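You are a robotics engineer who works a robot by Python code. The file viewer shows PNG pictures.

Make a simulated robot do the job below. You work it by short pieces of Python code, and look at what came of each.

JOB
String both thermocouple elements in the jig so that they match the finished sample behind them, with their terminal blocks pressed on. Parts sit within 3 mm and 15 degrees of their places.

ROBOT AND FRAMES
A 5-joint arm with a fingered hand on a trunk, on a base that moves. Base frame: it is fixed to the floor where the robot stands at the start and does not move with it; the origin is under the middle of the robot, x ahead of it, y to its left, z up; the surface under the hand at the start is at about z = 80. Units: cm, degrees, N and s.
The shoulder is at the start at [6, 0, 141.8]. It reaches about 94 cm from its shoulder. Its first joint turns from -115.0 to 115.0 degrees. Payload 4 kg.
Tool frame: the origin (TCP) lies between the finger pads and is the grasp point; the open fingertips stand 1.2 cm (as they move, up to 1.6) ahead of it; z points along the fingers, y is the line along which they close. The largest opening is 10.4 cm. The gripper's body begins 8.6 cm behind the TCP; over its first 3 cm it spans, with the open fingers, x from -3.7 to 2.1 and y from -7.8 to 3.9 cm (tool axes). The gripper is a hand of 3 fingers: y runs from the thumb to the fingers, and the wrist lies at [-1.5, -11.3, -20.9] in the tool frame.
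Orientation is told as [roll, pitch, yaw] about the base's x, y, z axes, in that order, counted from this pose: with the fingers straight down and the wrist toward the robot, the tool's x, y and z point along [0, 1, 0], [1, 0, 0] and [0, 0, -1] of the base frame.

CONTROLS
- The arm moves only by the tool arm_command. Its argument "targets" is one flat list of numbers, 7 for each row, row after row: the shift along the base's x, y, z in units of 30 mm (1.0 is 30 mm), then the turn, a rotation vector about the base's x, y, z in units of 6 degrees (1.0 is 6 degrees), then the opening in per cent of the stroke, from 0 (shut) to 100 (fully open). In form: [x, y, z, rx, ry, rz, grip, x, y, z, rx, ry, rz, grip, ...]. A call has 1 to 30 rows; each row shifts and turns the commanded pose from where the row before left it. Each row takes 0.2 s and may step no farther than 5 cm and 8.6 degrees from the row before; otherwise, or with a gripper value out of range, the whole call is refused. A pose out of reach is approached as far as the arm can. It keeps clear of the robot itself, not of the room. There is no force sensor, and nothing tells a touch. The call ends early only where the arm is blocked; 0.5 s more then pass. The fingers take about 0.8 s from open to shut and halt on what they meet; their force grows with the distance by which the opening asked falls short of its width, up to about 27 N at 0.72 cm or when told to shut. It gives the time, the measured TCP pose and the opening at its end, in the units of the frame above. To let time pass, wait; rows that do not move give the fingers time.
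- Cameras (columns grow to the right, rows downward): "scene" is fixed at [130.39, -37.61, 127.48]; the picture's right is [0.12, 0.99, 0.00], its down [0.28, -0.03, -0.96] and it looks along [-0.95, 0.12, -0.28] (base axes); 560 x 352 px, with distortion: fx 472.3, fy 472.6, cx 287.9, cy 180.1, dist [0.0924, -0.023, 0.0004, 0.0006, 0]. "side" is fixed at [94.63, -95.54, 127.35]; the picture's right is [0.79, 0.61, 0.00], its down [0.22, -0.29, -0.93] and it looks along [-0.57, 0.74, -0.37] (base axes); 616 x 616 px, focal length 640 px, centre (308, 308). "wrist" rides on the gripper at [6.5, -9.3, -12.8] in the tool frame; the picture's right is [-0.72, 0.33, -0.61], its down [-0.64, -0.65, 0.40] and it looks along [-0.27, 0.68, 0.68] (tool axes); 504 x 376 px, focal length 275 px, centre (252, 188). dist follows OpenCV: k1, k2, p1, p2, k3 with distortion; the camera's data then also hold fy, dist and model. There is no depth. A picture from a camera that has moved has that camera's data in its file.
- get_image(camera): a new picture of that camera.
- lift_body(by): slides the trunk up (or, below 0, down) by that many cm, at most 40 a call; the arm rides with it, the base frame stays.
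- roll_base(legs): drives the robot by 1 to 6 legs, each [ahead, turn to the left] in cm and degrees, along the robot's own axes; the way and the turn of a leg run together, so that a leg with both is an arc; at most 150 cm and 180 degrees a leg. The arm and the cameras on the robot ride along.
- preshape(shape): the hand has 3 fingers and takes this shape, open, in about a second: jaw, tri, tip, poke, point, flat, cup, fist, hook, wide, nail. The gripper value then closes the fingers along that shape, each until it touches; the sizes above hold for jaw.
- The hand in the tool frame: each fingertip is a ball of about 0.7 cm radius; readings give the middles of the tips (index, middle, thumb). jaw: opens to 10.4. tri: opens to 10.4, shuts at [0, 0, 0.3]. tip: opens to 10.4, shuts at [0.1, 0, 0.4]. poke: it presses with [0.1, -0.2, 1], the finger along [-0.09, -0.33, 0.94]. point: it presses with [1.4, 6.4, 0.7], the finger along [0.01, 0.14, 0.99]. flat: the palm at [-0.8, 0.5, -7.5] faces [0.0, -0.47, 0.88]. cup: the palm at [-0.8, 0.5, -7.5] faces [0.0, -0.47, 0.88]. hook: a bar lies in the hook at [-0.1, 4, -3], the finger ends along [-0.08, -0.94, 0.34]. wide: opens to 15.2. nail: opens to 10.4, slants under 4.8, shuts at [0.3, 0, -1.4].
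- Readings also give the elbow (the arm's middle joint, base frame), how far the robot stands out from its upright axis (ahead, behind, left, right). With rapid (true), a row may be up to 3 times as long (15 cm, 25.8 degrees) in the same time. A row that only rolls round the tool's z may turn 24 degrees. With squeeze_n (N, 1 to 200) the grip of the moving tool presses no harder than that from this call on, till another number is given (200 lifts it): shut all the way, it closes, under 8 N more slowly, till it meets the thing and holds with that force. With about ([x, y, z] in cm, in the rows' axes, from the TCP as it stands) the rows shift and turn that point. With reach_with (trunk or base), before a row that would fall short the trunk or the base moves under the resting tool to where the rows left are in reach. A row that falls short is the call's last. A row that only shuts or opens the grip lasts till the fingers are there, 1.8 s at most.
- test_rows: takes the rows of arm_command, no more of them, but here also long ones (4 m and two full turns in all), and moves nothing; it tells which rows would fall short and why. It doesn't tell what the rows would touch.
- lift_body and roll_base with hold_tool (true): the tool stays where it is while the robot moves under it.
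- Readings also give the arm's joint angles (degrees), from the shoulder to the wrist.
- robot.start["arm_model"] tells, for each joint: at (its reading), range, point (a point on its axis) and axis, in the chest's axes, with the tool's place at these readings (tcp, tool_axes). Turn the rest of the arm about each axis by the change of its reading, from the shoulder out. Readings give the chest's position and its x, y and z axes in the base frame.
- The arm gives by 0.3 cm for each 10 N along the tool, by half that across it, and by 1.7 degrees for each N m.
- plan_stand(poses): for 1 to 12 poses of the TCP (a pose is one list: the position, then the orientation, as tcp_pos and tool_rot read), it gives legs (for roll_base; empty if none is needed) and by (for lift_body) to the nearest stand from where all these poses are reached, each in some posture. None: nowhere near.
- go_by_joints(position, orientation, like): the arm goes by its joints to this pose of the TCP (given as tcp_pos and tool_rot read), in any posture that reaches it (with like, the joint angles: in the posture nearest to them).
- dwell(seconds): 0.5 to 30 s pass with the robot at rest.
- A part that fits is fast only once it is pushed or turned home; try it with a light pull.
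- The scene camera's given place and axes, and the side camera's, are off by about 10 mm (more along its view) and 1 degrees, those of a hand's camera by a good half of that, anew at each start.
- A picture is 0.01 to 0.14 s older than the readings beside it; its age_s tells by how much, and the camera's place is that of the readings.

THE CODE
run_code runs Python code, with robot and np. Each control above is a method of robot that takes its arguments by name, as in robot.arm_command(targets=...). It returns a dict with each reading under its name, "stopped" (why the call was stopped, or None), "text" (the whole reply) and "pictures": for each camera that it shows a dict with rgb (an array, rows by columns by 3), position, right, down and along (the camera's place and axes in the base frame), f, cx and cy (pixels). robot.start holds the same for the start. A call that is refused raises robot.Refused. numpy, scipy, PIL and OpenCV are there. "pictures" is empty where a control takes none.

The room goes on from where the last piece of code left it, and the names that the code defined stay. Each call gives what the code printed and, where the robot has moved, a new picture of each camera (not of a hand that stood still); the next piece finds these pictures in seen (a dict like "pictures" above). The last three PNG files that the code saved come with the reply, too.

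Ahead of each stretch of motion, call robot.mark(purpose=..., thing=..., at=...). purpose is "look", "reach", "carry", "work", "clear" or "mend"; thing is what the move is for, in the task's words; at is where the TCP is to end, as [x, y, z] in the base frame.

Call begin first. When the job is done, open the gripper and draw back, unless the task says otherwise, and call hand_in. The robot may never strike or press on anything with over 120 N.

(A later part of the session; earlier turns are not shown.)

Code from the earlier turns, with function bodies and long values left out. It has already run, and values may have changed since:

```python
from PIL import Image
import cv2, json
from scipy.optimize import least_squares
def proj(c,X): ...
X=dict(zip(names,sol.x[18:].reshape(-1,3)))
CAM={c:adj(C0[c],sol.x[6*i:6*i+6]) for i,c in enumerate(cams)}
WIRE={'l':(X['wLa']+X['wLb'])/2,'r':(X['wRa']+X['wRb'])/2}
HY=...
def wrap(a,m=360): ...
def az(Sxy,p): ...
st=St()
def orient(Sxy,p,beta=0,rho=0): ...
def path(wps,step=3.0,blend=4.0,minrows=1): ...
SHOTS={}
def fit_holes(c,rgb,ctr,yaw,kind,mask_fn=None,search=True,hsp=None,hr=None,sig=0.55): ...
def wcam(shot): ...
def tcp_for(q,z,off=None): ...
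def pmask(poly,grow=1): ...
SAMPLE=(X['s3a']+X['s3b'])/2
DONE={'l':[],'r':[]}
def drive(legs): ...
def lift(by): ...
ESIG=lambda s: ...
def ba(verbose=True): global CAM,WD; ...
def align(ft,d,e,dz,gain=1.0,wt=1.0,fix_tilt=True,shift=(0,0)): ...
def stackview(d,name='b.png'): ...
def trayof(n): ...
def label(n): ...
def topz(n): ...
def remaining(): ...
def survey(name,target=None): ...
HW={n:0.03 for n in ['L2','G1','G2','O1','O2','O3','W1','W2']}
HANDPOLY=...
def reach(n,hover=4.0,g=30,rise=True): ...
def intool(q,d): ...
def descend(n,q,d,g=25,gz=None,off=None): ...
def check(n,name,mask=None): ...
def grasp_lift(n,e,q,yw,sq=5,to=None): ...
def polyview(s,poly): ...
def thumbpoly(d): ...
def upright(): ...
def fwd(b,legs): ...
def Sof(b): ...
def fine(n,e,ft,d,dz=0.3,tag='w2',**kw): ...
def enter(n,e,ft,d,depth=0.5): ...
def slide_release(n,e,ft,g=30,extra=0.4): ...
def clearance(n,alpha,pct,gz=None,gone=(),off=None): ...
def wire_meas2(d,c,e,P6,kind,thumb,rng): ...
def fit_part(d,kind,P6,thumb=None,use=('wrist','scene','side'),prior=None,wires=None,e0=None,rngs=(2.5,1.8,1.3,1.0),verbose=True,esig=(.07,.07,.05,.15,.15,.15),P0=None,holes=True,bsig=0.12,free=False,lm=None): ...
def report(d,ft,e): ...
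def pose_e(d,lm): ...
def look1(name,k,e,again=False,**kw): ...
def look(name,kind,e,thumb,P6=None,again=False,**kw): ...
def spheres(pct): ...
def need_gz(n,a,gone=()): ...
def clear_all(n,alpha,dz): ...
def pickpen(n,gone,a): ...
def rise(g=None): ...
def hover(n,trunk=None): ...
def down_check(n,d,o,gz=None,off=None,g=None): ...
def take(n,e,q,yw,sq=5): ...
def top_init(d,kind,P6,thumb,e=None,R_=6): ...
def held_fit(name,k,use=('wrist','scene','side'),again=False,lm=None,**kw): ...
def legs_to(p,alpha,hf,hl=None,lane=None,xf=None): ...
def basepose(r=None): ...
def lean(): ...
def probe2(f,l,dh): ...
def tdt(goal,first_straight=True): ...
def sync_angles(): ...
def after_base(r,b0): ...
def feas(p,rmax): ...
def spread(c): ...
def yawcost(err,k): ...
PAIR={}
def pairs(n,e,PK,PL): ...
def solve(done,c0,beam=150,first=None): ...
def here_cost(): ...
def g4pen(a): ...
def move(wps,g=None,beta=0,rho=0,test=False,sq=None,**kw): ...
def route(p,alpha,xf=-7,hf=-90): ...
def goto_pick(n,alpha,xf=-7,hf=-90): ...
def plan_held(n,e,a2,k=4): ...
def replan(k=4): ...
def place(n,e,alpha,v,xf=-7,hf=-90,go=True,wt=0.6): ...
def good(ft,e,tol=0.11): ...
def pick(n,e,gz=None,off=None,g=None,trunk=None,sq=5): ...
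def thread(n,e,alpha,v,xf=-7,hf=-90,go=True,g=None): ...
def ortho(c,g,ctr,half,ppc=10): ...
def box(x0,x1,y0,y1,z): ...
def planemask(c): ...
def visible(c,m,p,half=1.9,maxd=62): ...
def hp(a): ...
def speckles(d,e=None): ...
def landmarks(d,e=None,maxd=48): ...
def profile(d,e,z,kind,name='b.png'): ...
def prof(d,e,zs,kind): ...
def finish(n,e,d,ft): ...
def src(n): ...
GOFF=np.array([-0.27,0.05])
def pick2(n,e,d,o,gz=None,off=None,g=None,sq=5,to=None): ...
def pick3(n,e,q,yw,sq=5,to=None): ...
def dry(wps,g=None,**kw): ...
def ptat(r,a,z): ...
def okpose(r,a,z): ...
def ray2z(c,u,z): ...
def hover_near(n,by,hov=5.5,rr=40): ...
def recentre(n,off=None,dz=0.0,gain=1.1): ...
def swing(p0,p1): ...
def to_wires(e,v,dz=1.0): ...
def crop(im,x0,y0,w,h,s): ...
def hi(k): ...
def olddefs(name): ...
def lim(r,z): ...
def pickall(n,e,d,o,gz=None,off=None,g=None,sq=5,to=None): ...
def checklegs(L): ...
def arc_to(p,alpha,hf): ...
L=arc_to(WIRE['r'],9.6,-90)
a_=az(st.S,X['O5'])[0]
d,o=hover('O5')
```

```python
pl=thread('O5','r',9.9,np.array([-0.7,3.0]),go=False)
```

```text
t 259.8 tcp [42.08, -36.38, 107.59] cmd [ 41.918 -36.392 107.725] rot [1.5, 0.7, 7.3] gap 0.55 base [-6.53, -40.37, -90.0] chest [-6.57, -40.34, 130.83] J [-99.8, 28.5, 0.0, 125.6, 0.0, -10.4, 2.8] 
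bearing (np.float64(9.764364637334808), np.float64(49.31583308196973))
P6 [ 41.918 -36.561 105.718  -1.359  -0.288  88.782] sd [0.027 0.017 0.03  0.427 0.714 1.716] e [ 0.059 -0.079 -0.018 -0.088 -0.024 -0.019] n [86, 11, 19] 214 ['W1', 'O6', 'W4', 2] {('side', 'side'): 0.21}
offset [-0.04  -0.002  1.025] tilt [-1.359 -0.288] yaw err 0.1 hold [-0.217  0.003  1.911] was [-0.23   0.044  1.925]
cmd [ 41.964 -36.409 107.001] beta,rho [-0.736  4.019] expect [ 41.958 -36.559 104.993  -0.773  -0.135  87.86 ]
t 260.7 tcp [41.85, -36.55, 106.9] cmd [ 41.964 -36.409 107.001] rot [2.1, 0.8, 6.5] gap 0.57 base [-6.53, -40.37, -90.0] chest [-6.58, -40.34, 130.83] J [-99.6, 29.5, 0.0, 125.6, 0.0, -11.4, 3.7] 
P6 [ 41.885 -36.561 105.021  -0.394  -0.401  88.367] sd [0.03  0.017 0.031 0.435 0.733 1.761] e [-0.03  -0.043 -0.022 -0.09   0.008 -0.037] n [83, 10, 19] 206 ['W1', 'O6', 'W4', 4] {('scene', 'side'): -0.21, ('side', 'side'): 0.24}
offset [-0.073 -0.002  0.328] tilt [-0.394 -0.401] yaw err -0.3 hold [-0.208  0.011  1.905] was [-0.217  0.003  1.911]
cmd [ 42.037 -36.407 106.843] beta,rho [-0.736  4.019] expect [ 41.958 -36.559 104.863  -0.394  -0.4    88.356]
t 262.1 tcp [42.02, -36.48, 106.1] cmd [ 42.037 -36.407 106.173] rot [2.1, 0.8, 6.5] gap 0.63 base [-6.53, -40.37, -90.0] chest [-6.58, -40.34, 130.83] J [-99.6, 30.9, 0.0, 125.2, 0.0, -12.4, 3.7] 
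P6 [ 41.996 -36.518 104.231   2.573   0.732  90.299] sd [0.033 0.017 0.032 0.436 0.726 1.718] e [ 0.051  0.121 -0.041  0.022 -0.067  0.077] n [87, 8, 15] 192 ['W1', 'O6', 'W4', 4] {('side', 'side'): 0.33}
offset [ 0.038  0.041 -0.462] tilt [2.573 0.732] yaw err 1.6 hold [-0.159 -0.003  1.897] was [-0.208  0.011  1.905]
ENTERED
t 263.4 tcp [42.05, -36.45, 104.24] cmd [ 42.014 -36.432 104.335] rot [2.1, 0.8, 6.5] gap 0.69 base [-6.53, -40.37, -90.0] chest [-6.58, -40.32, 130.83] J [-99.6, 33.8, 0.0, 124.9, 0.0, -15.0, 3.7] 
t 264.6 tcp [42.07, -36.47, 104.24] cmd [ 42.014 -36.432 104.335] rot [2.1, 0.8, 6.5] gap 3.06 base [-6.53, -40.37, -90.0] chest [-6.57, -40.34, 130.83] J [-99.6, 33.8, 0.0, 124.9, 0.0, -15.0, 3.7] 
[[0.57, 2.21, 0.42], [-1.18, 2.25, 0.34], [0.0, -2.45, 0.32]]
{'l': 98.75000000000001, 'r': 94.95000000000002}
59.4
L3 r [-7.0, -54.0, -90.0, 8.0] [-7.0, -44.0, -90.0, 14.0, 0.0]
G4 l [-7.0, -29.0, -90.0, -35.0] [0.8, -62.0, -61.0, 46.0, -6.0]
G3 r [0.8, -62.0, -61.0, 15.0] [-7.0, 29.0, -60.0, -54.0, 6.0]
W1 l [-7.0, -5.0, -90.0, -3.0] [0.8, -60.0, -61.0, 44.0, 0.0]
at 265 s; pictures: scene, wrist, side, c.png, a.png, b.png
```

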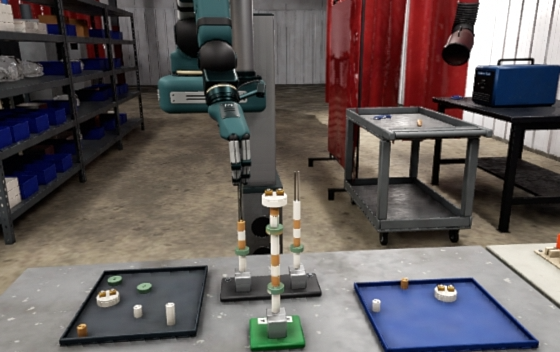

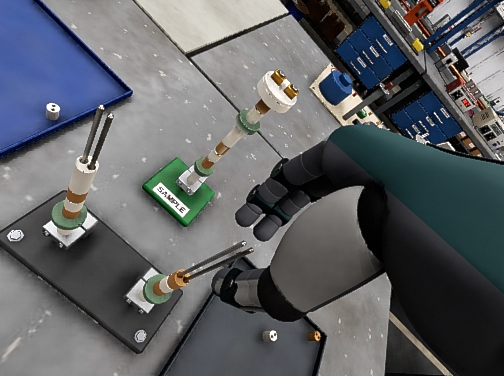

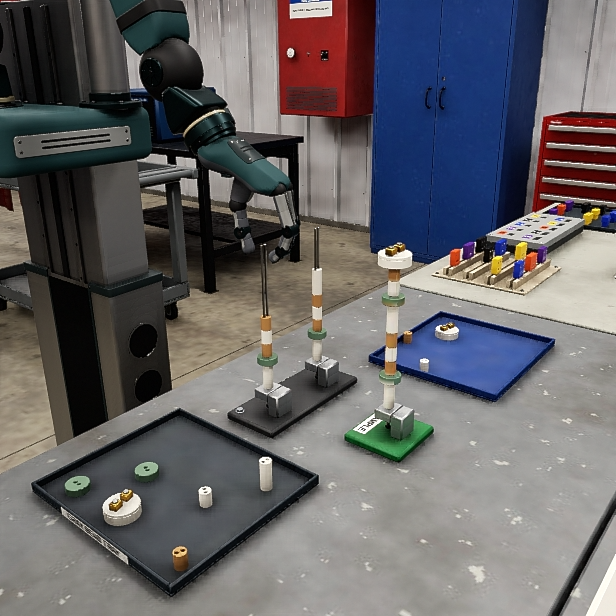

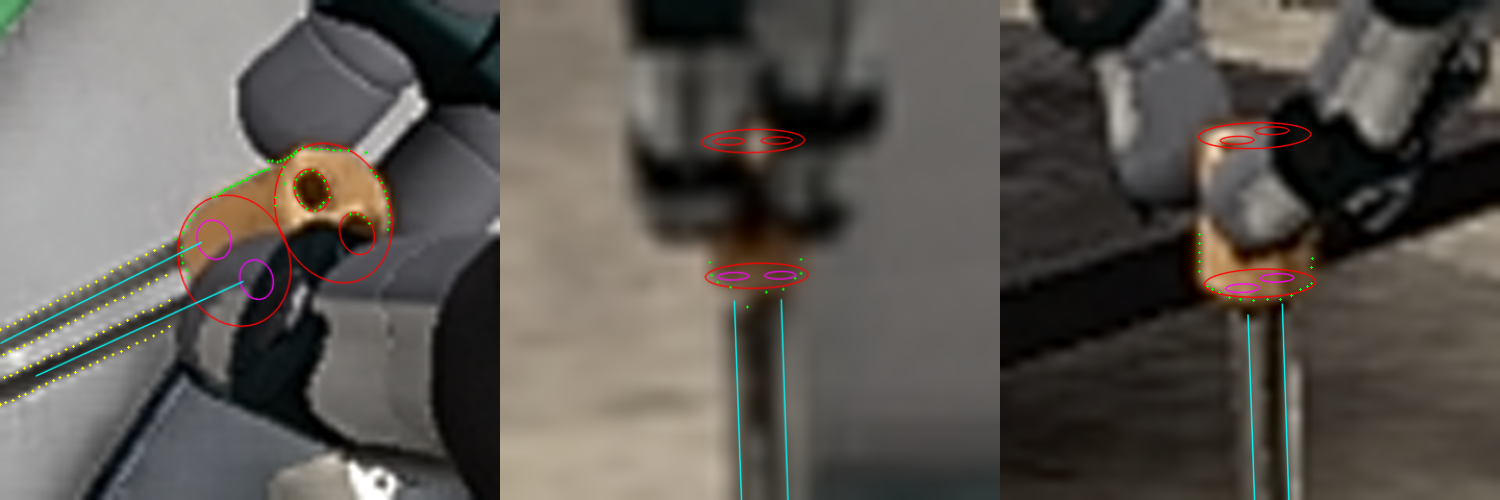

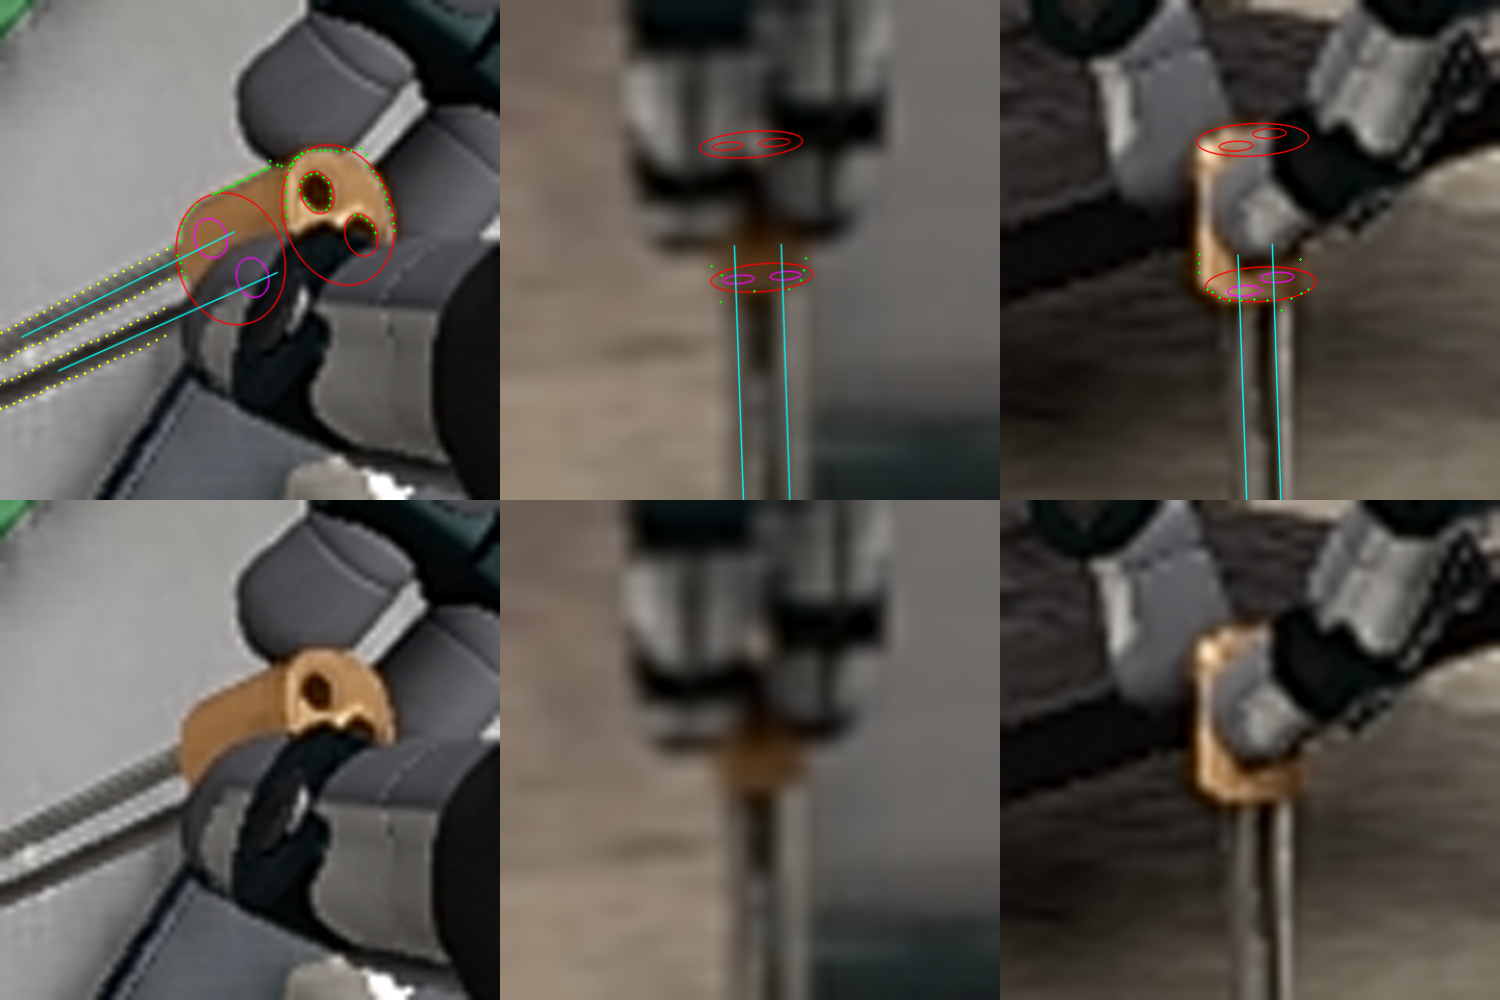

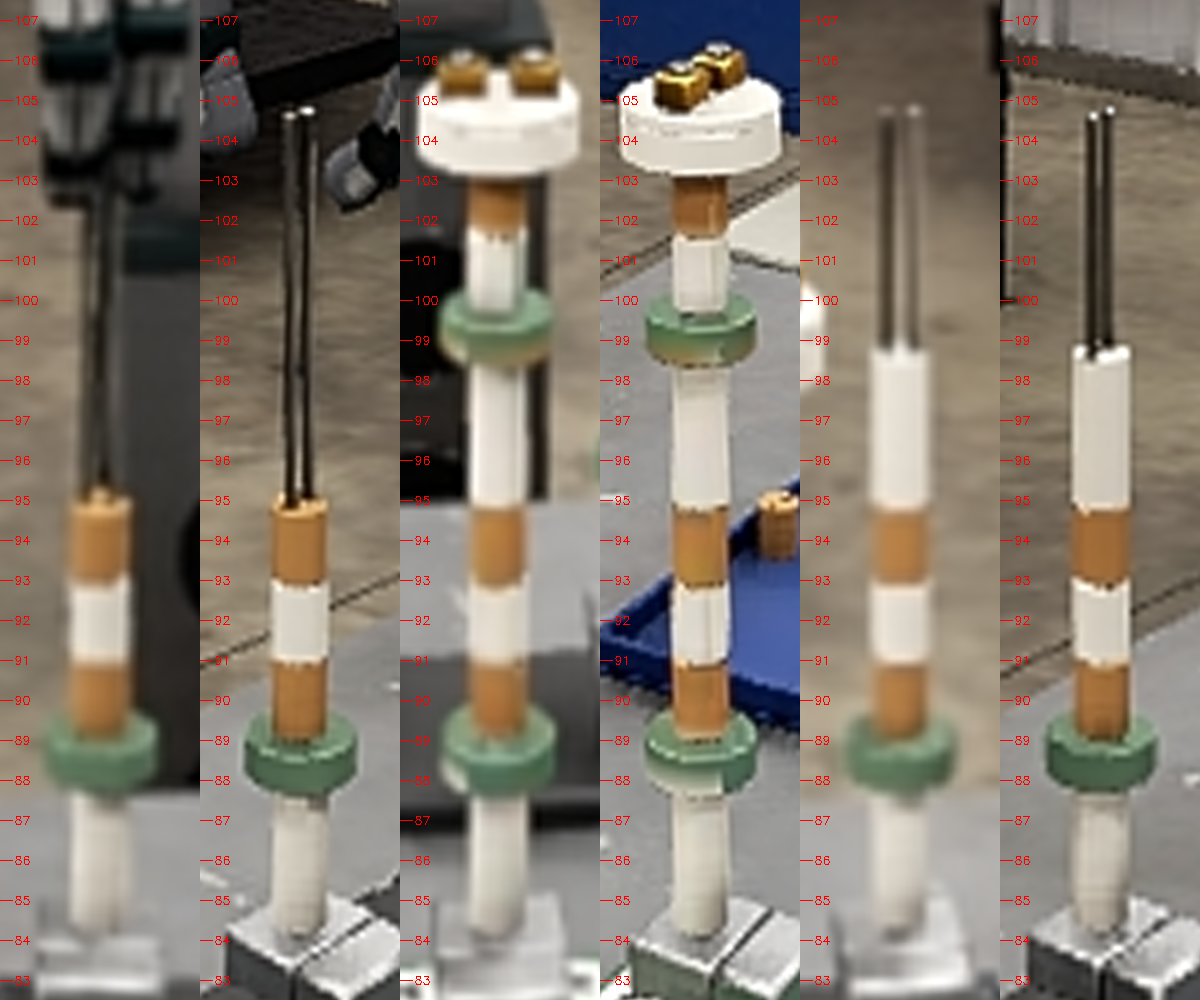

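```python
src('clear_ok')
out=[]
for k,cn in [('O5h','scene'),('O4w','scene'),('O4w','side'),('L2u','scene'),('W3h','scene'),('O5g','scene')]:
    d=SHOTS[k]; c=CAM[cn]; t=wcam(d)['t']; u=proj(c,t); dist=(t-c['t'])@c['R'][:,2]; s=c['f']/dist
    x0,y0=int(u[0])-30,int(u[1])-30
    if x0<0 or y0<0 or x0+60>d[cn]['rgb'].shape[1]: continue
    a=crop(d[cn]['rgb'],x0,y0,x0+60,y0+60,8,None,0.6).copy()
    for r_ in (2,3,4): cv2.circle(a,(int((u[0]-x0+.5)*8),int((u[1]-y0+.5)*8)),int(r_*s*8),(255,0,0),1)
    out.append(a)
while len(out)<6: out.append(out[0]*0)
Image.fromarray(np.vstack([np.hstack(out[:3]),np.hstack(out[3:6])])).save('a.png')
p=tcp_for(X['L3'],84); R=orient(st.S,p); cam=p+R@np.array([6.5,-9.3,-12.8]); print(cam,np.linalg.norm(cam[:2]-WIRE['r'][:2]),az(st.S,p))
```

```text
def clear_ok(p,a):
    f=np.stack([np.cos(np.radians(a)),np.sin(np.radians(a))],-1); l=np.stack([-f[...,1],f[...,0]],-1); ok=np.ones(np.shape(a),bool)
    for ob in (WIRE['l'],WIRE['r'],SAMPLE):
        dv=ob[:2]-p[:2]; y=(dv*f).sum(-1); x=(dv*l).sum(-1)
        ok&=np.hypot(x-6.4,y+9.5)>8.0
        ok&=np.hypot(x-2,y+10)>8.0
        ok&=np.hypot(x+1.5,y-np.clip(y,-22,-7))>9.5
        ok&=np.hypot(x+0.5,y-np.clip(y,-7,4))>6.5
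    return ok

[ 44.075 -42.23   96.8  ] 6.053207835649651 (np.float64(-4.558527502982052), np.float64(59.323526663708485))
at 265 s; pictures: a.png
```

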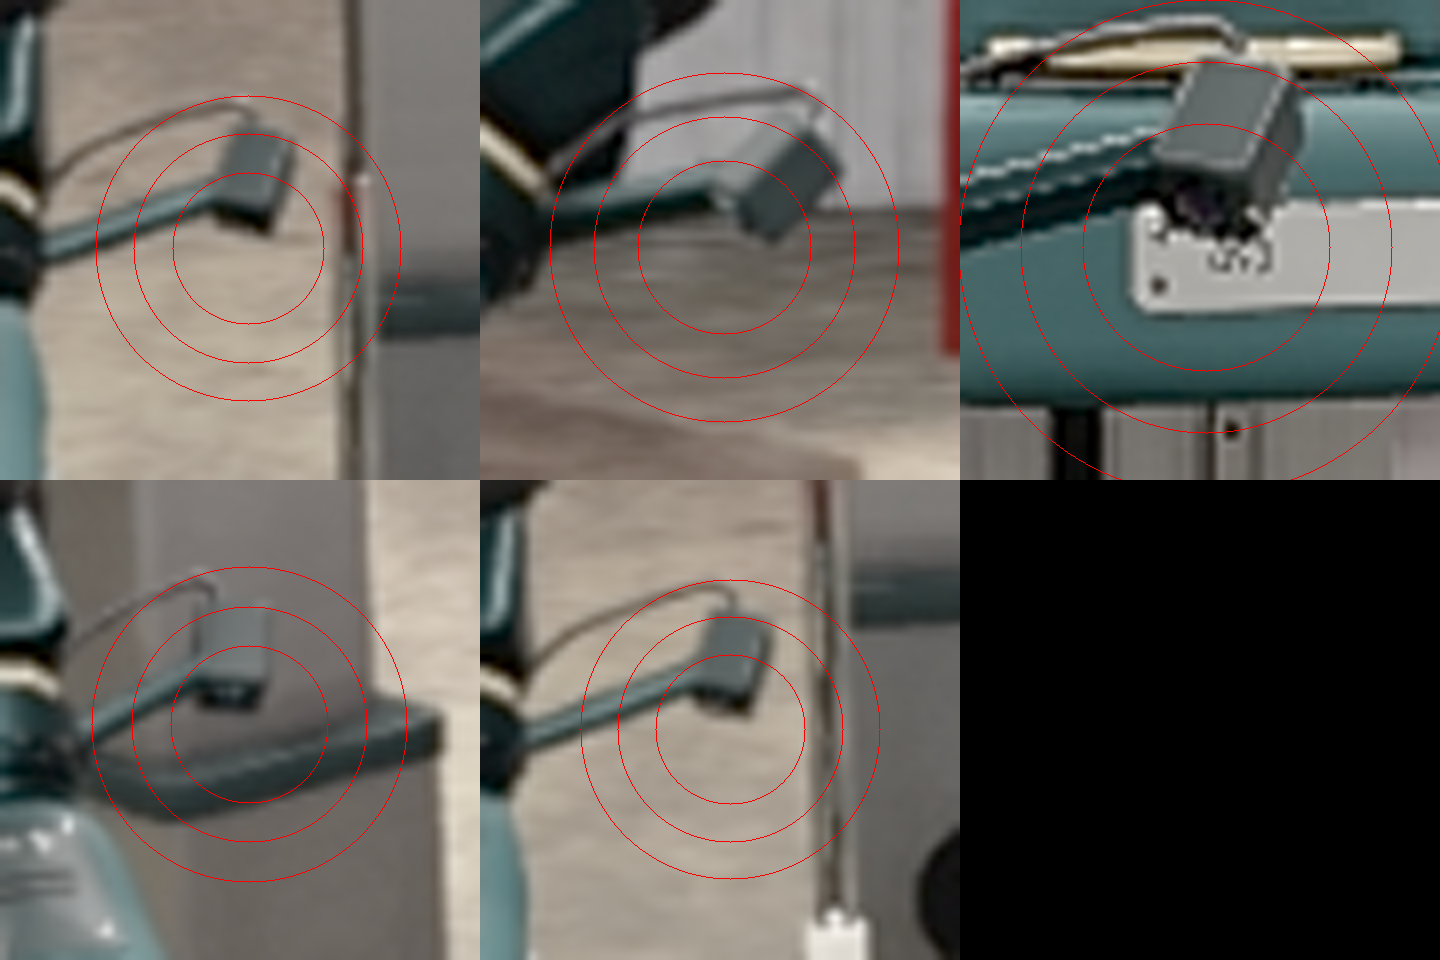

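```python
TY=[(-7,-90,0,0,-62,55)]+[(-7,h,0,1.2+(h+90)/40,-62 if h<-55 else -60,55) for h in (-75,-60,-40,-15)]+[(1.0,-52,23,1.3,-62,-10),(-2,-30,9,2.4,-56,45),(0.8,-61,30,1.2,-62,-10)]
STD=np.array([(x,y,h,y+dy,c,i) for i,(x,h,dy,c,y0,y1) in enumerate(TY) for y in np.arange(y0,y1+.1,1.0)])
SS=STD[:,:2]+6*np.stack([np.cos(np.radians(STD[:,2])),np.sin(np.radians(STD[:,2]))],1); HH=STD[:,2]
dl=np.abs(STD[:,3][:,None]-STD[:,3][None]); arc=np.abs(STD[:,3]-STD[:,1])/22
CM=dl/22+2.0*(dl>0)+(STD[:,4]+arc)[:,None]+(STD[:,4]+arc)[None]
same=(STD[:,0][:,None]==STD[:,0][None])&(STD[:,1][:,None]==STD[:,1][None]); CM=np.where(same,1.2+np.abs(HH[:,None]-HH[None])/40,CM); np.fill_diagonal(CM,0); CM=CM.astype(np.float32)
def clear_ok(p,a):
    f=np.stack([np.cos(np.radians(a)),np.sin(np.radians(a))],-1); l=np.stack([-f[...,1],f[...,0]],-1); ok=np.ones(np.shape(a),bool)
    for ob in (WIRE['l'],WIRE['r'],SAMPLE):
        dv=ob[:2]-p[:2]; y=(dv*f).sum(-1); x=(dv*l).sum(-1)
        ok&=np.hypot(x-6.7,y+10.5)>5.3
        ok&=np.hypot(x-2,y+10.5)>7.0
        ok&=np.hypot(x+1.5,y-np.clip(y,-22,-7))>9.5
        ok&=np.hypot(x+0.5,y-np.clip(y,-7,4))>6.5
    return ok
def feas(p,rmax):
    a,r=az(SS,p); rmax=73 if p[2]<90 else 78; ok=(r<rmax)&(r>35)&(np.abs(wrap(a-HH))<102.5)
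    if p[2]<90: ok&=clear_ok(p,a)
    return a,np.where(ok,np.maximum(0,r-70)*0.15,1e6)
PAIR.clear()
pl=replan(10)
```

```text
53.4
L3 r [-7.0, -40.0, -90.0, -5.0] [-7.0, -30.0, -90.0, -2.0, -2.0]
G4 l [-7.0, -30.0, -90.0, -34.0] [1.0, -62.0, -52.0, 46.0, -7.0]
G3 r [1.0, -62.0, -52.0, 14.0] [-7.0, 30.0, -90.0, -52.0, 8.0]
W1 l [-7.0, -5.0, -90.0, -3.0] [1.0, -60.0, -52.0, 45.0, 0.0]
W4 r [1.0, -60.0, -52.0, 9.0] [-7.0, 16.0, -90.0, -45.0, 1.0]
O1 l [-7.0, 16.0, -90.0, -16.0] [-7.0, -26.0, -90.0, 6.0, -1.0]
O6 r [-7.0, -26.0, -90.0, -29.0] [-7.0, -26.0, -90.0, -7.0, 1.0]
B2 r [-7.0, -26.0, -90.0, -33.0] [-7.0, 15.0, -90.0, -44.0, 1.0]
B1 l [-7.0, 15.0, -90.0, -8.0] [-7.0, -24.0, -90.0, 3.0, 0.0]
at 265 s; pictures: none, as the robot has not moved
```

```python
def sweep_clear(wps,**kw):
    """least distance of hand camera, wrist and fingers from the three uprights along a path"""
    ps_,f=path(wps,**kw); pts=np.vstack([np.linspace(a,b,5) for a,b in zip(np.vstack([st.p,ps_[:-1]]),ps_)]); out={}
    body={'cam':([6.9,-10.3,-14.3],1.9),'bracket':([3,-10.8,-15],1.2),'wrist':([-1.5,-11.3,-20.9],6),'palm':([-0.8,-3,-11],5),'knuckle':([-0.3,4,-6],2.6)}
    for p in pts:
        R=orient(st.S,p)
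        for k,(o_,r_) in body.items():
            c=p+R@np.array(o_,float)
            for ob,top,rr in ((WIRE['l'],104.8,1.4),(WIRE['r'],104.8,1.4),(SAMPLE,106.2,2.0)):
                if len(DONE['l' if ob is WIRE['l'] else 'r'])==10: top,rr=106.2,2.0
                dd=np.hypot(max(np.linalg.norm(c[:2]-ob[:2])-rr,0),max(c[2]-top,0))-r_; out[k]=min(out.get(k,99),round(float(dd),1))
    return out
p=tcp_for(X['L3'],topz('L3')+5.5)
print(sweep_clear([np.r_[st.p[:2],109],np.r_[p[:2],109],p,p-[0,0,6]],step=4.0,blend=3.0))
d,o=hover('L3'); print(o['L3'])
res=pickall('L3','r',d,o)
```

```text
{'cam': 2.0, 'bracket': 6.4, 'wrist': 6.1, 'palm': 5.7, 'knuckle': 3.6}
t 267.5 tcp [52.72, -49.54, 89.75] cmd [ 52.829 -49.448  89.664] rot [0.0, 0.0, -4.7] gap 3.19 base [-6.53, -40.37, -90.0] chest [-6.57, -40.34, 130.83] J [-85.6, 63.7, 0.0, 95.7, 0.0, -16.3, 0.0] 
{'L3': ([-0.02, -0.08], 87.1, 0.05), 'O6': ([0.02, -0.12], 67.8, 0.08), 'W4': ([0.01, -0.09], 144.8, 0.07)}
(array([ 52.742, -49.63 ,  84.164]), np.float64(87.10686886995875), np.float64(0.04667544601116472), np.float64(20.786129681009406))
clearance {'rim': 1.75, 'W4': 5.36, 'O1': 9.0}
t 269.4 tcp [52.91, -49.44, 83.46] cmd [ 52.91  -49.427  83.615] rot [0.1, 0.1, -4.7] gap 2.84 base [-6.53, -40.37, -90.0] chest [-6.56, -40.34, 130.83] J [-85.7, 73.4, 0.0, 88.3, 0.0, -18.6, 0.1] 
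part in tool [-0.131 -0.148 -0.608] yaw 85.7 err 0.08
hold before closing [-0.129 -0.132  3.192]
t 270.9 tcp [52.91, -49.43, 83.48] cmd [ 52.91  -49.427  83.615] rot [0.1, 0.0, -4.5] gap 0.52 base [-6.53, -40.37, -90.0] chest [-6.56, -40.34, 130.83] J [-85.7, 73.4, 0.0, 88.3, 0.0, -18.6, 0.1] 
[[0.55, 1.27, 0.38], [-1.09, 0.64, 0.39], [-0.06, -1.19, 0.32]]
t 273.4 tcp [52.91, -49.41, 110.6] cmd [ 52.91  -49.427 110.692] rot [0.1, 0.0, -4.5] gap 0.49 base [-6.53, -40.37, -90.0] chest [-6.57, -40.33, 130.83] J [-85.7, 35.4, 0.0, 104.8, 0.0, 3.0, 0.1] 
top shift [0.357 0.003 0.   ] dyaw 0 score 1589
P6 [ 52.913 -49.349 107.547   1.18    0.378  82.852] sd [0.012 0.011 0.027 0.265 0.309 1.226] e [ 0.045 -0.014  0.029 -0.027 -0.216  0.03 ] n [137, 27, 45] None ['O6', 'W4', 3] {('scene', 'bot'): -0.28}
hold [0.04  0.051 3.082] tilt [1.18  0.378] yaw change in grip -2.9 needed bearing 1.2
upright [ 0.506 -1.686] bearing -0.20610881514011226
[(54.1, [-7.0, -32.0, -90.0], -0.1), (56.5, [-7.0, -33.0, -60.0], 0.2), (57.3, [-7.0, -33.0, -75.0], 0.9), (59.0, [-7.0, -34.0, -40.0], -0.3)]
G4 l [-7.0, -29.0, -90.0, -35.0] [1.0, -62.0, -52.0, 46.0, -6.0]
G3 r [1.0, -62.0, -52.0, 14.0] [-7.0, 30.0, -90.0, -52.0, 8.0]
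W1 l [-7.0, -6.0, -90.0, -2.0] [1.0, -60.0, -52.0, 45.0, -1.0]
W4 r [1.0, -60.0, -52.0, 9.0] [-7.0, 16.0, -90.0, -45.0, 1.0]
at 273 s; pictures: scene, wrist, side, b.png, a.png
```

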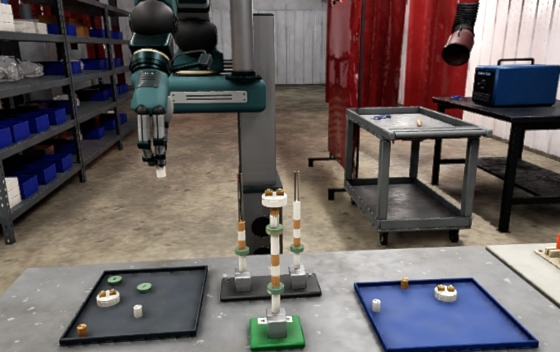

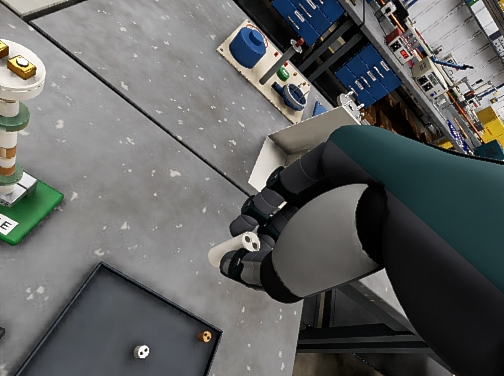

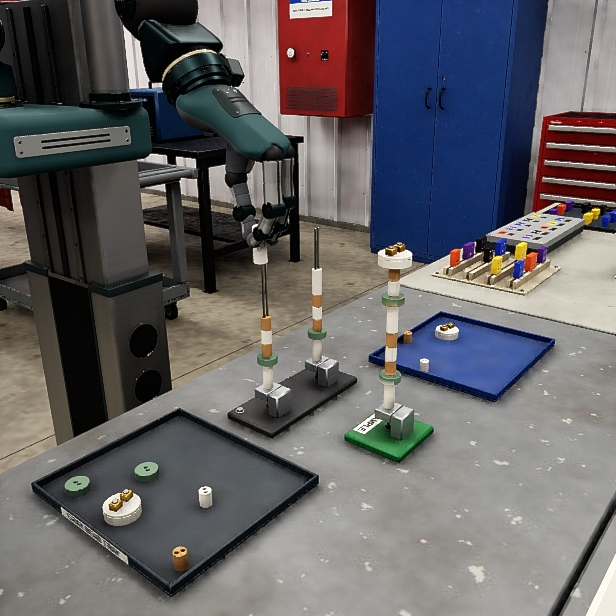

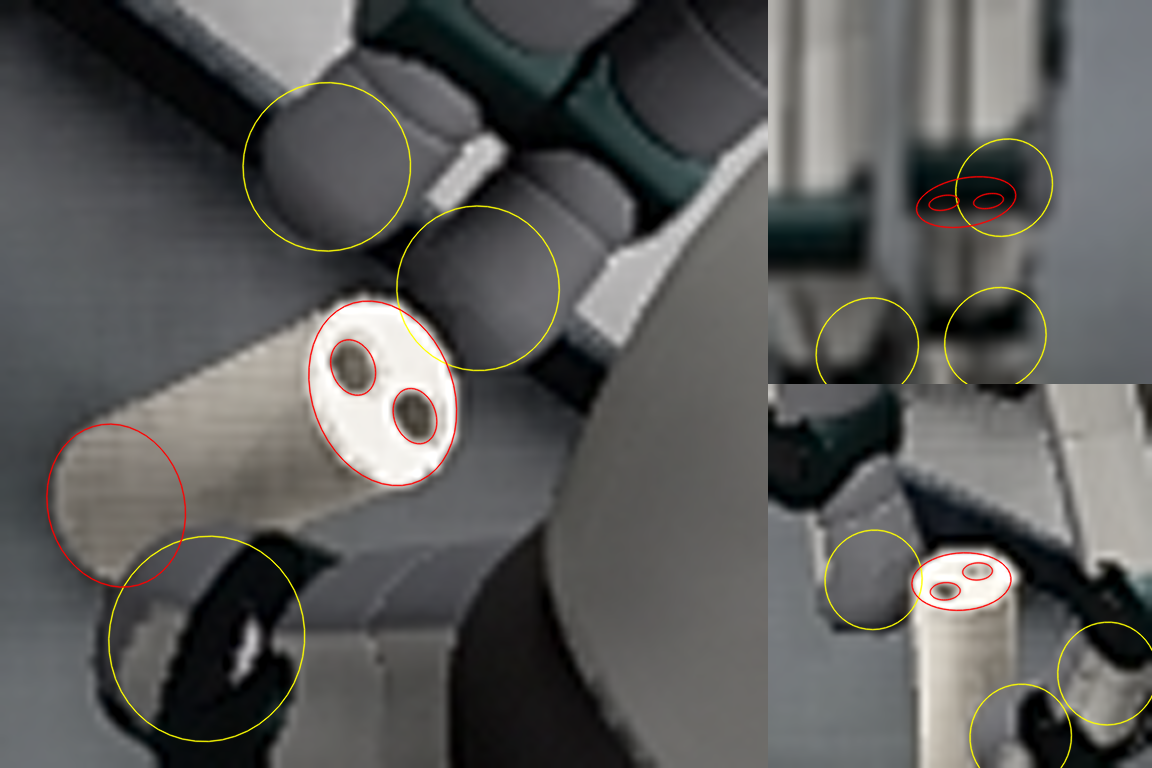

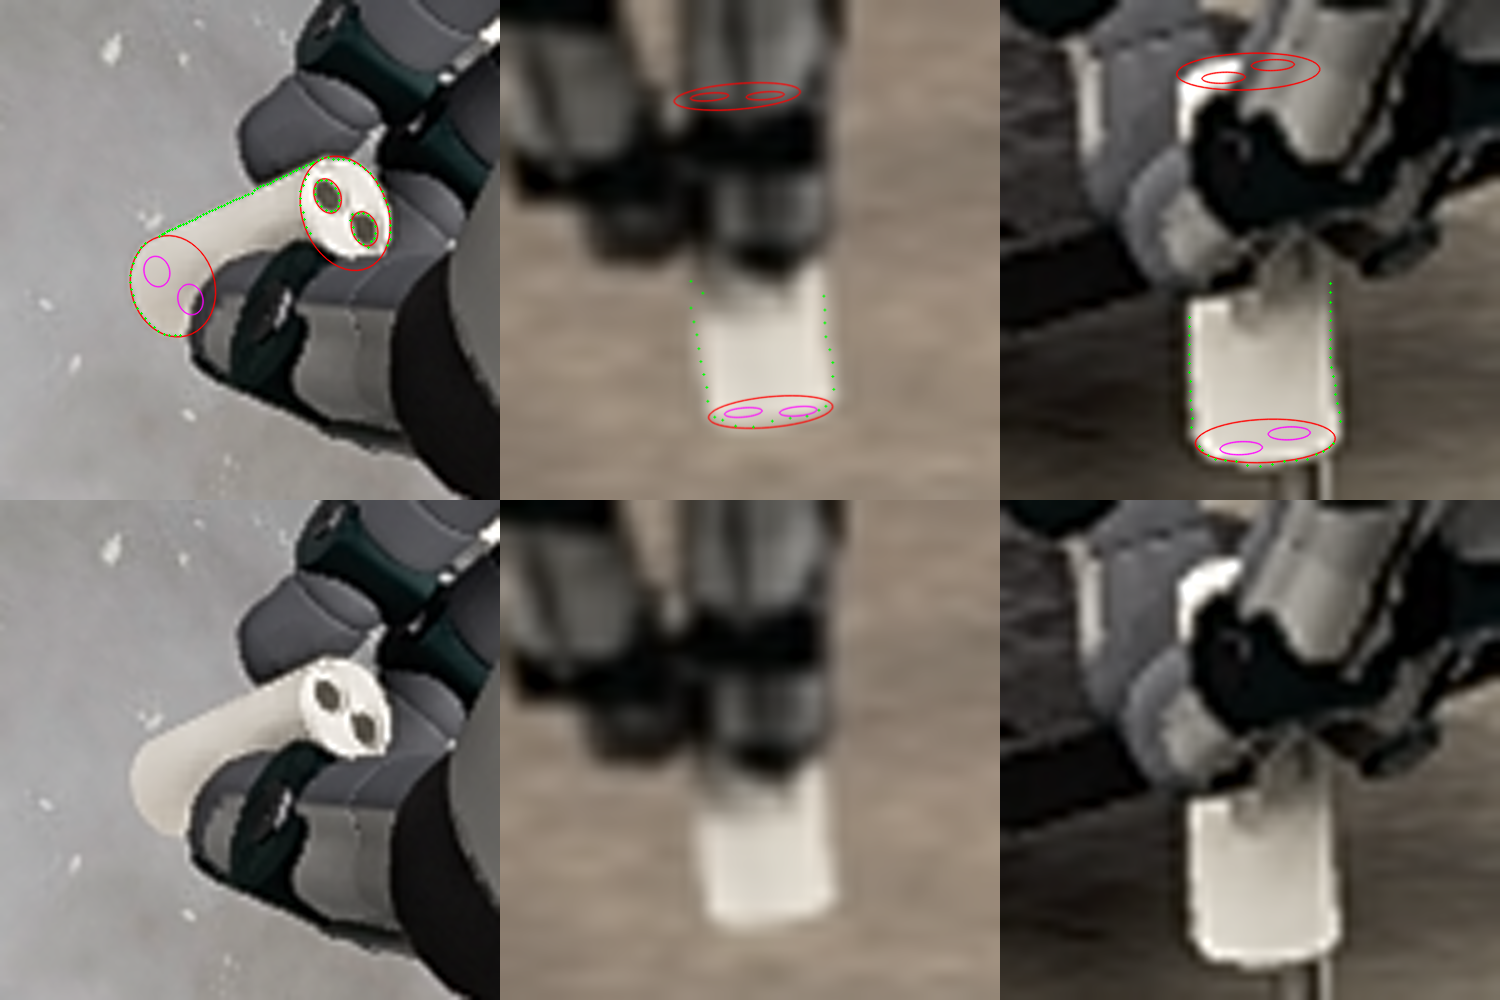

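```python
msk=pmask(HANDPOLY,3)
for n in ('G3','G4'):
    for k,d_ in SHOTS.items():
        if 'wrist' not in d_ or 'r' not in d_: continue
        try: c=wcam(d_)
        except Exception: continue
        u=proj(c,X[n]); dist=(X[n]-c['t'])@c['R'][:,2]
        if 12<u[0]<492 and 12<u[1]<364 and 5<dist<50 and msk[int(u[1]),int(u[0])]:
            q,yw,e=fit_holes(c,d_['wrist']['rgb'],X[n],HY[n],'G'); print(n,k,u.round(0),round(dist),(q-X[n]).round(2),round(yw,1),round(e,2))
print([X['t'+c_].round(1) for c_ in 'EFGH'])
for a in (-30,-33,-36,-40,-44):
    print(a,[(g,ox,clearance('G4',a,g,off=np.array([ox,0.05]))['rim']) for g,ox in ((34,-0.27),(32,-0.27),(32,-0.45),(31,-0.6))])
for a in (5,10,14): print('G3',a,clearance('G3',a,34,off=GOFF))
```

```text
G3 O4u [115. 352.] 34 [-0.02  0.09  0.  ] 159.5 0.05
G3 O4w [237. 249.] 49 [-0.65 -0.7   0.  ] 132.7 0.94
G3 O4wb [237. 249.] 49 [-0.64 -0.67  0.  ] 129.5 0.93
G3 O4wc [237. 249.] 49 [-0.64 -0.67  0.  ] 128.5 0.94
G3 O4w2 [243. 245.] 49 [-0.61  0.06  0.  ] 39.8 0.88
G3 O4w3 [244. 244.] 48 [-0.76  0.19  0.  ] 46.0 0.82
G3 O5u [168. 362.] 37 [-0.   -0.03  0.  ] 159.6 0.06
[array([ 31.4, -66. ,  81.3]), array([ 32.1, -44.2,  81.3]), array([ 56.8, -45. ,  81.3]), array([ 56.2, -66.9,  81.3])]
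-30 [(34, -0.27, -0.05), (32, -0.27, -0.01), (32, -0.45, 0.1), (31, -0.6, 0.2)]
-33 [(34, -0.27, -0.15), (32, -0.27, -0.11), (32, -0.45, 0.01), (31, -0.6, 0.1)]
-36 [(34, -0.27, -0.23), (32, -0.27, -0.19), (32, -0.45, -0.09), (31, -0.6, 0.02)]
-40 [(34, -0.27, -0.3), (32, -0.27, -0.27), (32, -0.45, -0.2), (31, -0.6, -0.1)]
-44 [(34, -0.27, -0.37), (32, -0.27, -0.32), (32, -0.45, -0.28), (31, -0.6, -0.2)]
G3 5 {'B2': 2.69, 'W4': 3.45, 'rim': 3.82}
G3 10 {'B2': 2.95, 'W4': 3.35, 'rim': 3.84}
G3 14 {'B2': 3.13, 'W4': 3.32, 'rim': 3.87}
at 273 s; pictures: none, as the robot has not moved
```

```python
HY['G3']=159.6; HW['G3']=0.02
L=arc_to(WIRE['r'],-1.2,-90); print(az(Sof(fwd(basepose(),L)),X['G4']))
drive([[L[0][0],0]])
pl=thread('L3','r',-1.2,np.array([0.4,-1.7]),go=False)
```

```text
arc -9.3 0.3 end [ -6.574 -31.042 -90.   ] (np.float64(-1.1999999992234092), np.float64(48.5348345330413))
(np.float64(-33.19862446075671), np.float64(49.50122605520469))
t 274.8 tcp [53.08, -40.08, 110.61] cmd [ 53.08 -40.08 110.61] rot [0.0, 0.0, -4.5] gap 0.49 base [-6.58, -30.97, -90.3] chest [-6.45, -30.87, 130.9] J [-85.7, 35.4, 0.0, 104.8, 0.0, 3.0, 0.1] 
base [ -6.489 -31.001 -90.264] lean [0.017 0.057]
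beta,rho [-0.   -0.02] rest [-0.012  0.001 -0.009]
t 276.4 tcp [41.85, -36.5, 108.8] cmd [ 41.886 -36.544 108.875] rot [-0.8, -0.1, -0.2] gap 0.52 base [-6.58, -30.98, -90.3] chest [-6.44, -30.81, 130.85] J [-89.0, 25.4, 0.0, 128.4, 0.0, -10.9, -1.3] 
bearing (np.float64(-1.39056313893059), np.float64(48.36475525686294))
P6 [ 41.876 -36.564 105.745  -2.663   0.028  87.609] sd [0.015 0.013 0.031 0.205 0.296 1.21 ] e [-0.029 -0.074 -0.02  -0.065 -0.041 -0.129] n [135, 23, 36] 185 ['W1', 4] {('scene', 'bot'): -0.19}
offset [-0.082 -0.006  1.052] tilt [-2.663  0.028] yaw err -1.1 hold [-0.046  0.06   2.994] was [0.04  0.051 3.082]
cmd [ 41.969 -36.585 108.124] beta,rho [ 0.404 -0.149] expect [ 41.958 -36.559 104.993  -1.72    0.055  86.215]
t 277.3 tcp [41.86, -36.7, 108.11] cmd [ 41.969 -36.585 108.124] rot [-0.2, -0.1, -1.2] gap 0.52 base [-6.58, -30.98, -90.3] chest [-6.46, -30.82, 130.85] J [-88.8, 26.6, 0.0, 128.3, 0.0, -12.0, -0.3] 
P6 [ 41.913 -36.663 105.01   -1.984   0.489  87.172] sd [0.015 0.014 0.032 0.22  0.302 1.253] e [ 0.022  0.119 -0.032  0.107 -0.029 -0.044] n [138, 24, 36] 177 [4] {}
offset [-0.045 -0.105  0.317] tilt [-1.984  0.489] yaw err -1.5 hold [-0.067  0.085  3.047] was [-0.046  0.06   2.994]
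PAUSED
at 277 s; pictures: scene, wrist, side, a.png
```

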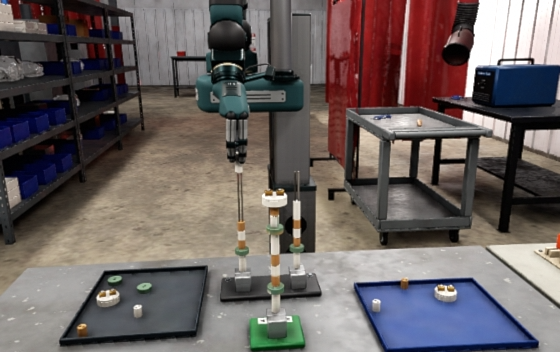

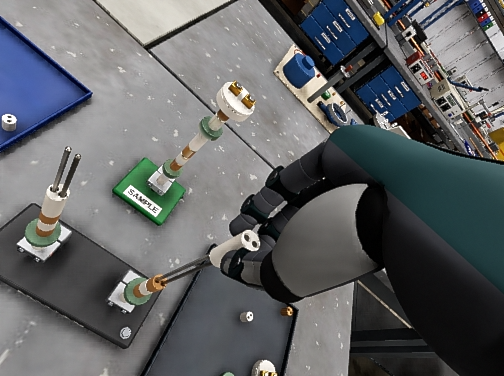

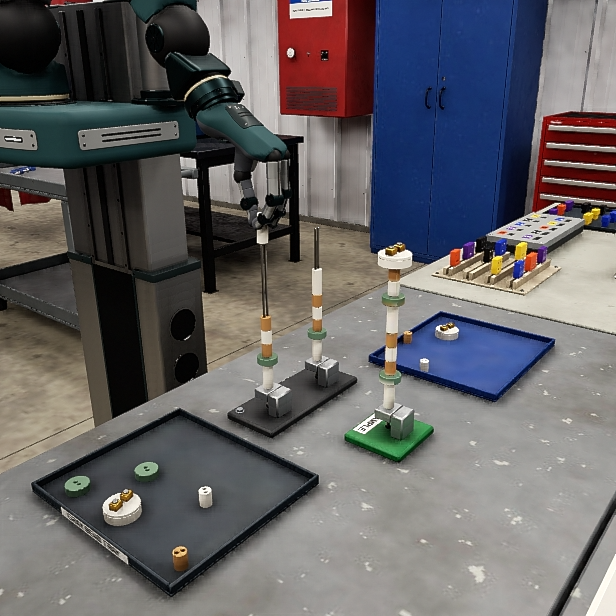

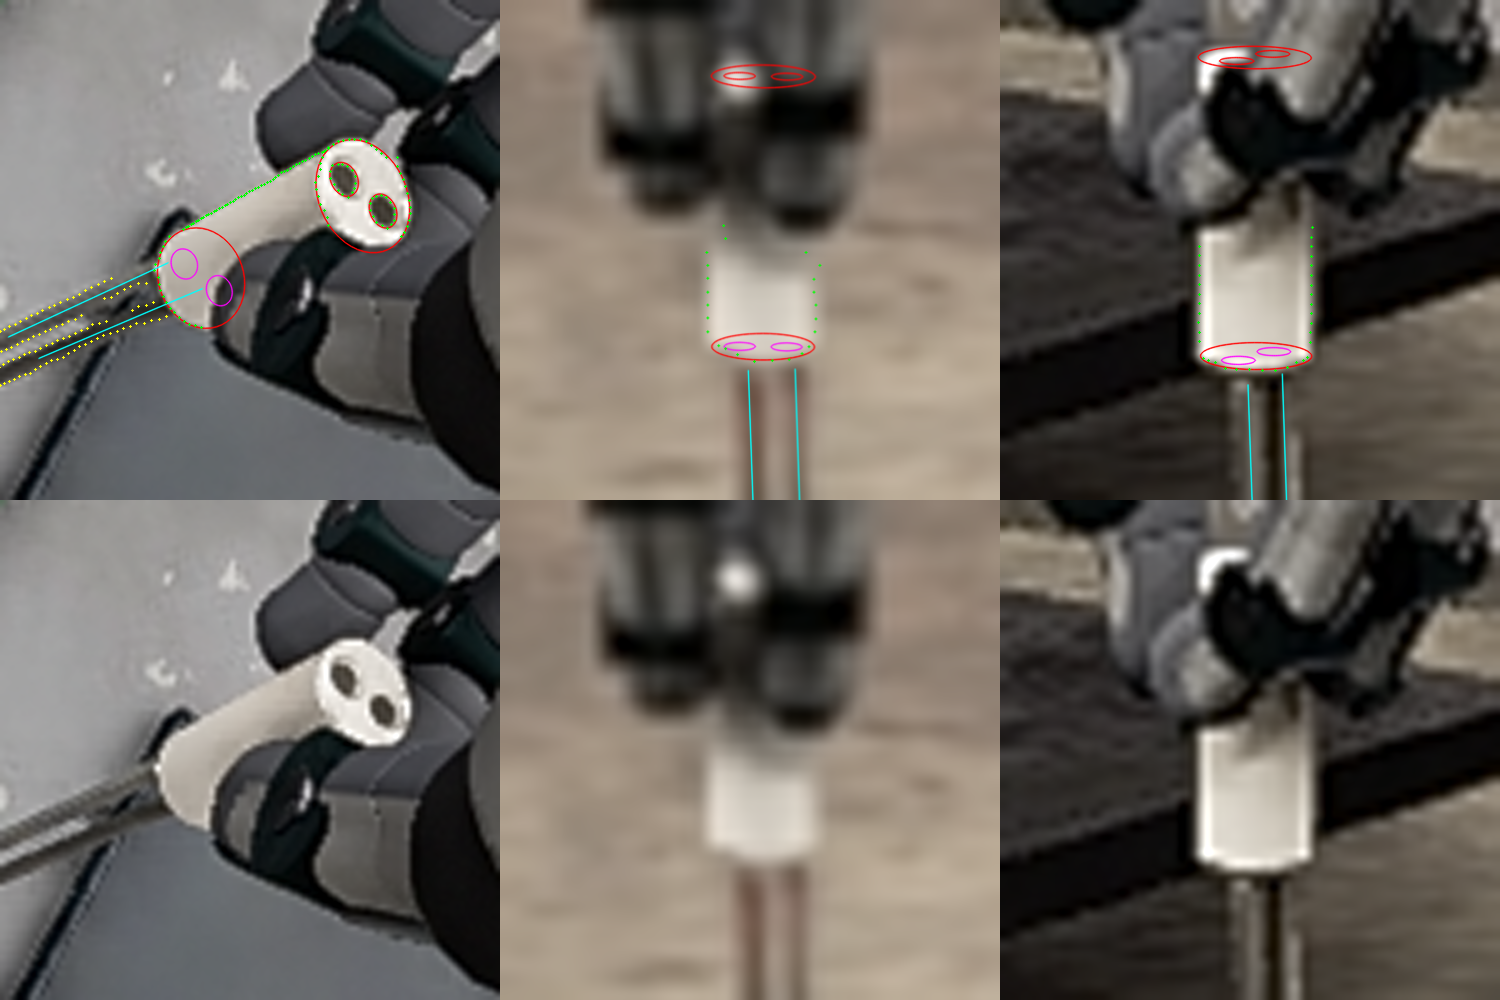

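```python
pl=finish('L3','r',*st.cur)
```

```text
cmd [ 42.014 -36.481 107.977] beta,rho [ 0.404 -0.149] expect [ 41.958 -36.559 104.863  -1.985   0.485  87.297]
t 278.8 tcp [41.88, -36.49, 107.2] cmd [ 42.014 -36.481 107.307] rot [-0.2, -0.1, -1.1] gap 0.52 base [-6.58, -30.98, -90.3] chest [-6.45, -30.82, 130.85] J [-88.9, 28.1, 0.0, 128.0, 0.0, -13.2, -0.3] 
P6 [ 41.944 -36.584 104.171  -2.136   2.026  90.596] sd [0.015 0.013 0.032 0.203 0.299 1.226] e [-0.005  0.132 -0.012  0.066 -0.057  0.018] n [139, 24, 35] 167 ['W1', 4] {('scene', 'bot'): -0.18}
offset [-0.015 -0.026 -0.522] tilt [-2.136  2.026] yaw err 1.9 hold [-0.058  0.019  3.013] was [-0.067  0.085  3.047]
ENTERED
t 280.5 tcp [41.83, -36.56, 103.59] cmd [ 42.023 -36.465 103.629] rot [-0.2, -0.1, -1.1] gap 0.54 base [-6.58, -30.98, -90.3] chest [-6.45, -30.84, 130.85] J [-88.9, 34.1, 0.0, 127.3, 0.0, -18.5, -0.3] 
t 281.7 tcp [41.85, -36.54, 103.61] cmd [ 42.023 -36.465 103.629] rot [-0.2, -0.1, -1.1] gap 3.12 base [-6.58, -30.98, -90.3] chest [-6.45, -30.82, 130.85] J [-88.9, 34.1, 0.0, 127.3, 0.0, -18.5, -0.3] 
[[0.58, 2.29, 0.4], [-1.09, 2.27, 0.47], [0.04, -2.24, 0.32]]
{'l': 98.75000000000001, 'r': 98.75000000000001}
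48.4
G4 l [-7.0, -31.0, -90.0, -33.0] [1.0, -62.0, -52.0, 46.0, -8.0]
G3 r [1.0, -62.0, -52.0, 14.0] [-7.0, 30.0, -90.0, -52.0, 5.0]
W1 l [-7.0, -5.0, -90.0, -3.0] [1.0, -60.0, -52.0, 45.0, 0.0]
W4 r [1.0, -60.0, -52.0, 9.0] [-7.0, 16.0, -90.0, -45.0, 1.0]
at 282 s; pictures: scene, wrist, side, a.png, b.png
```

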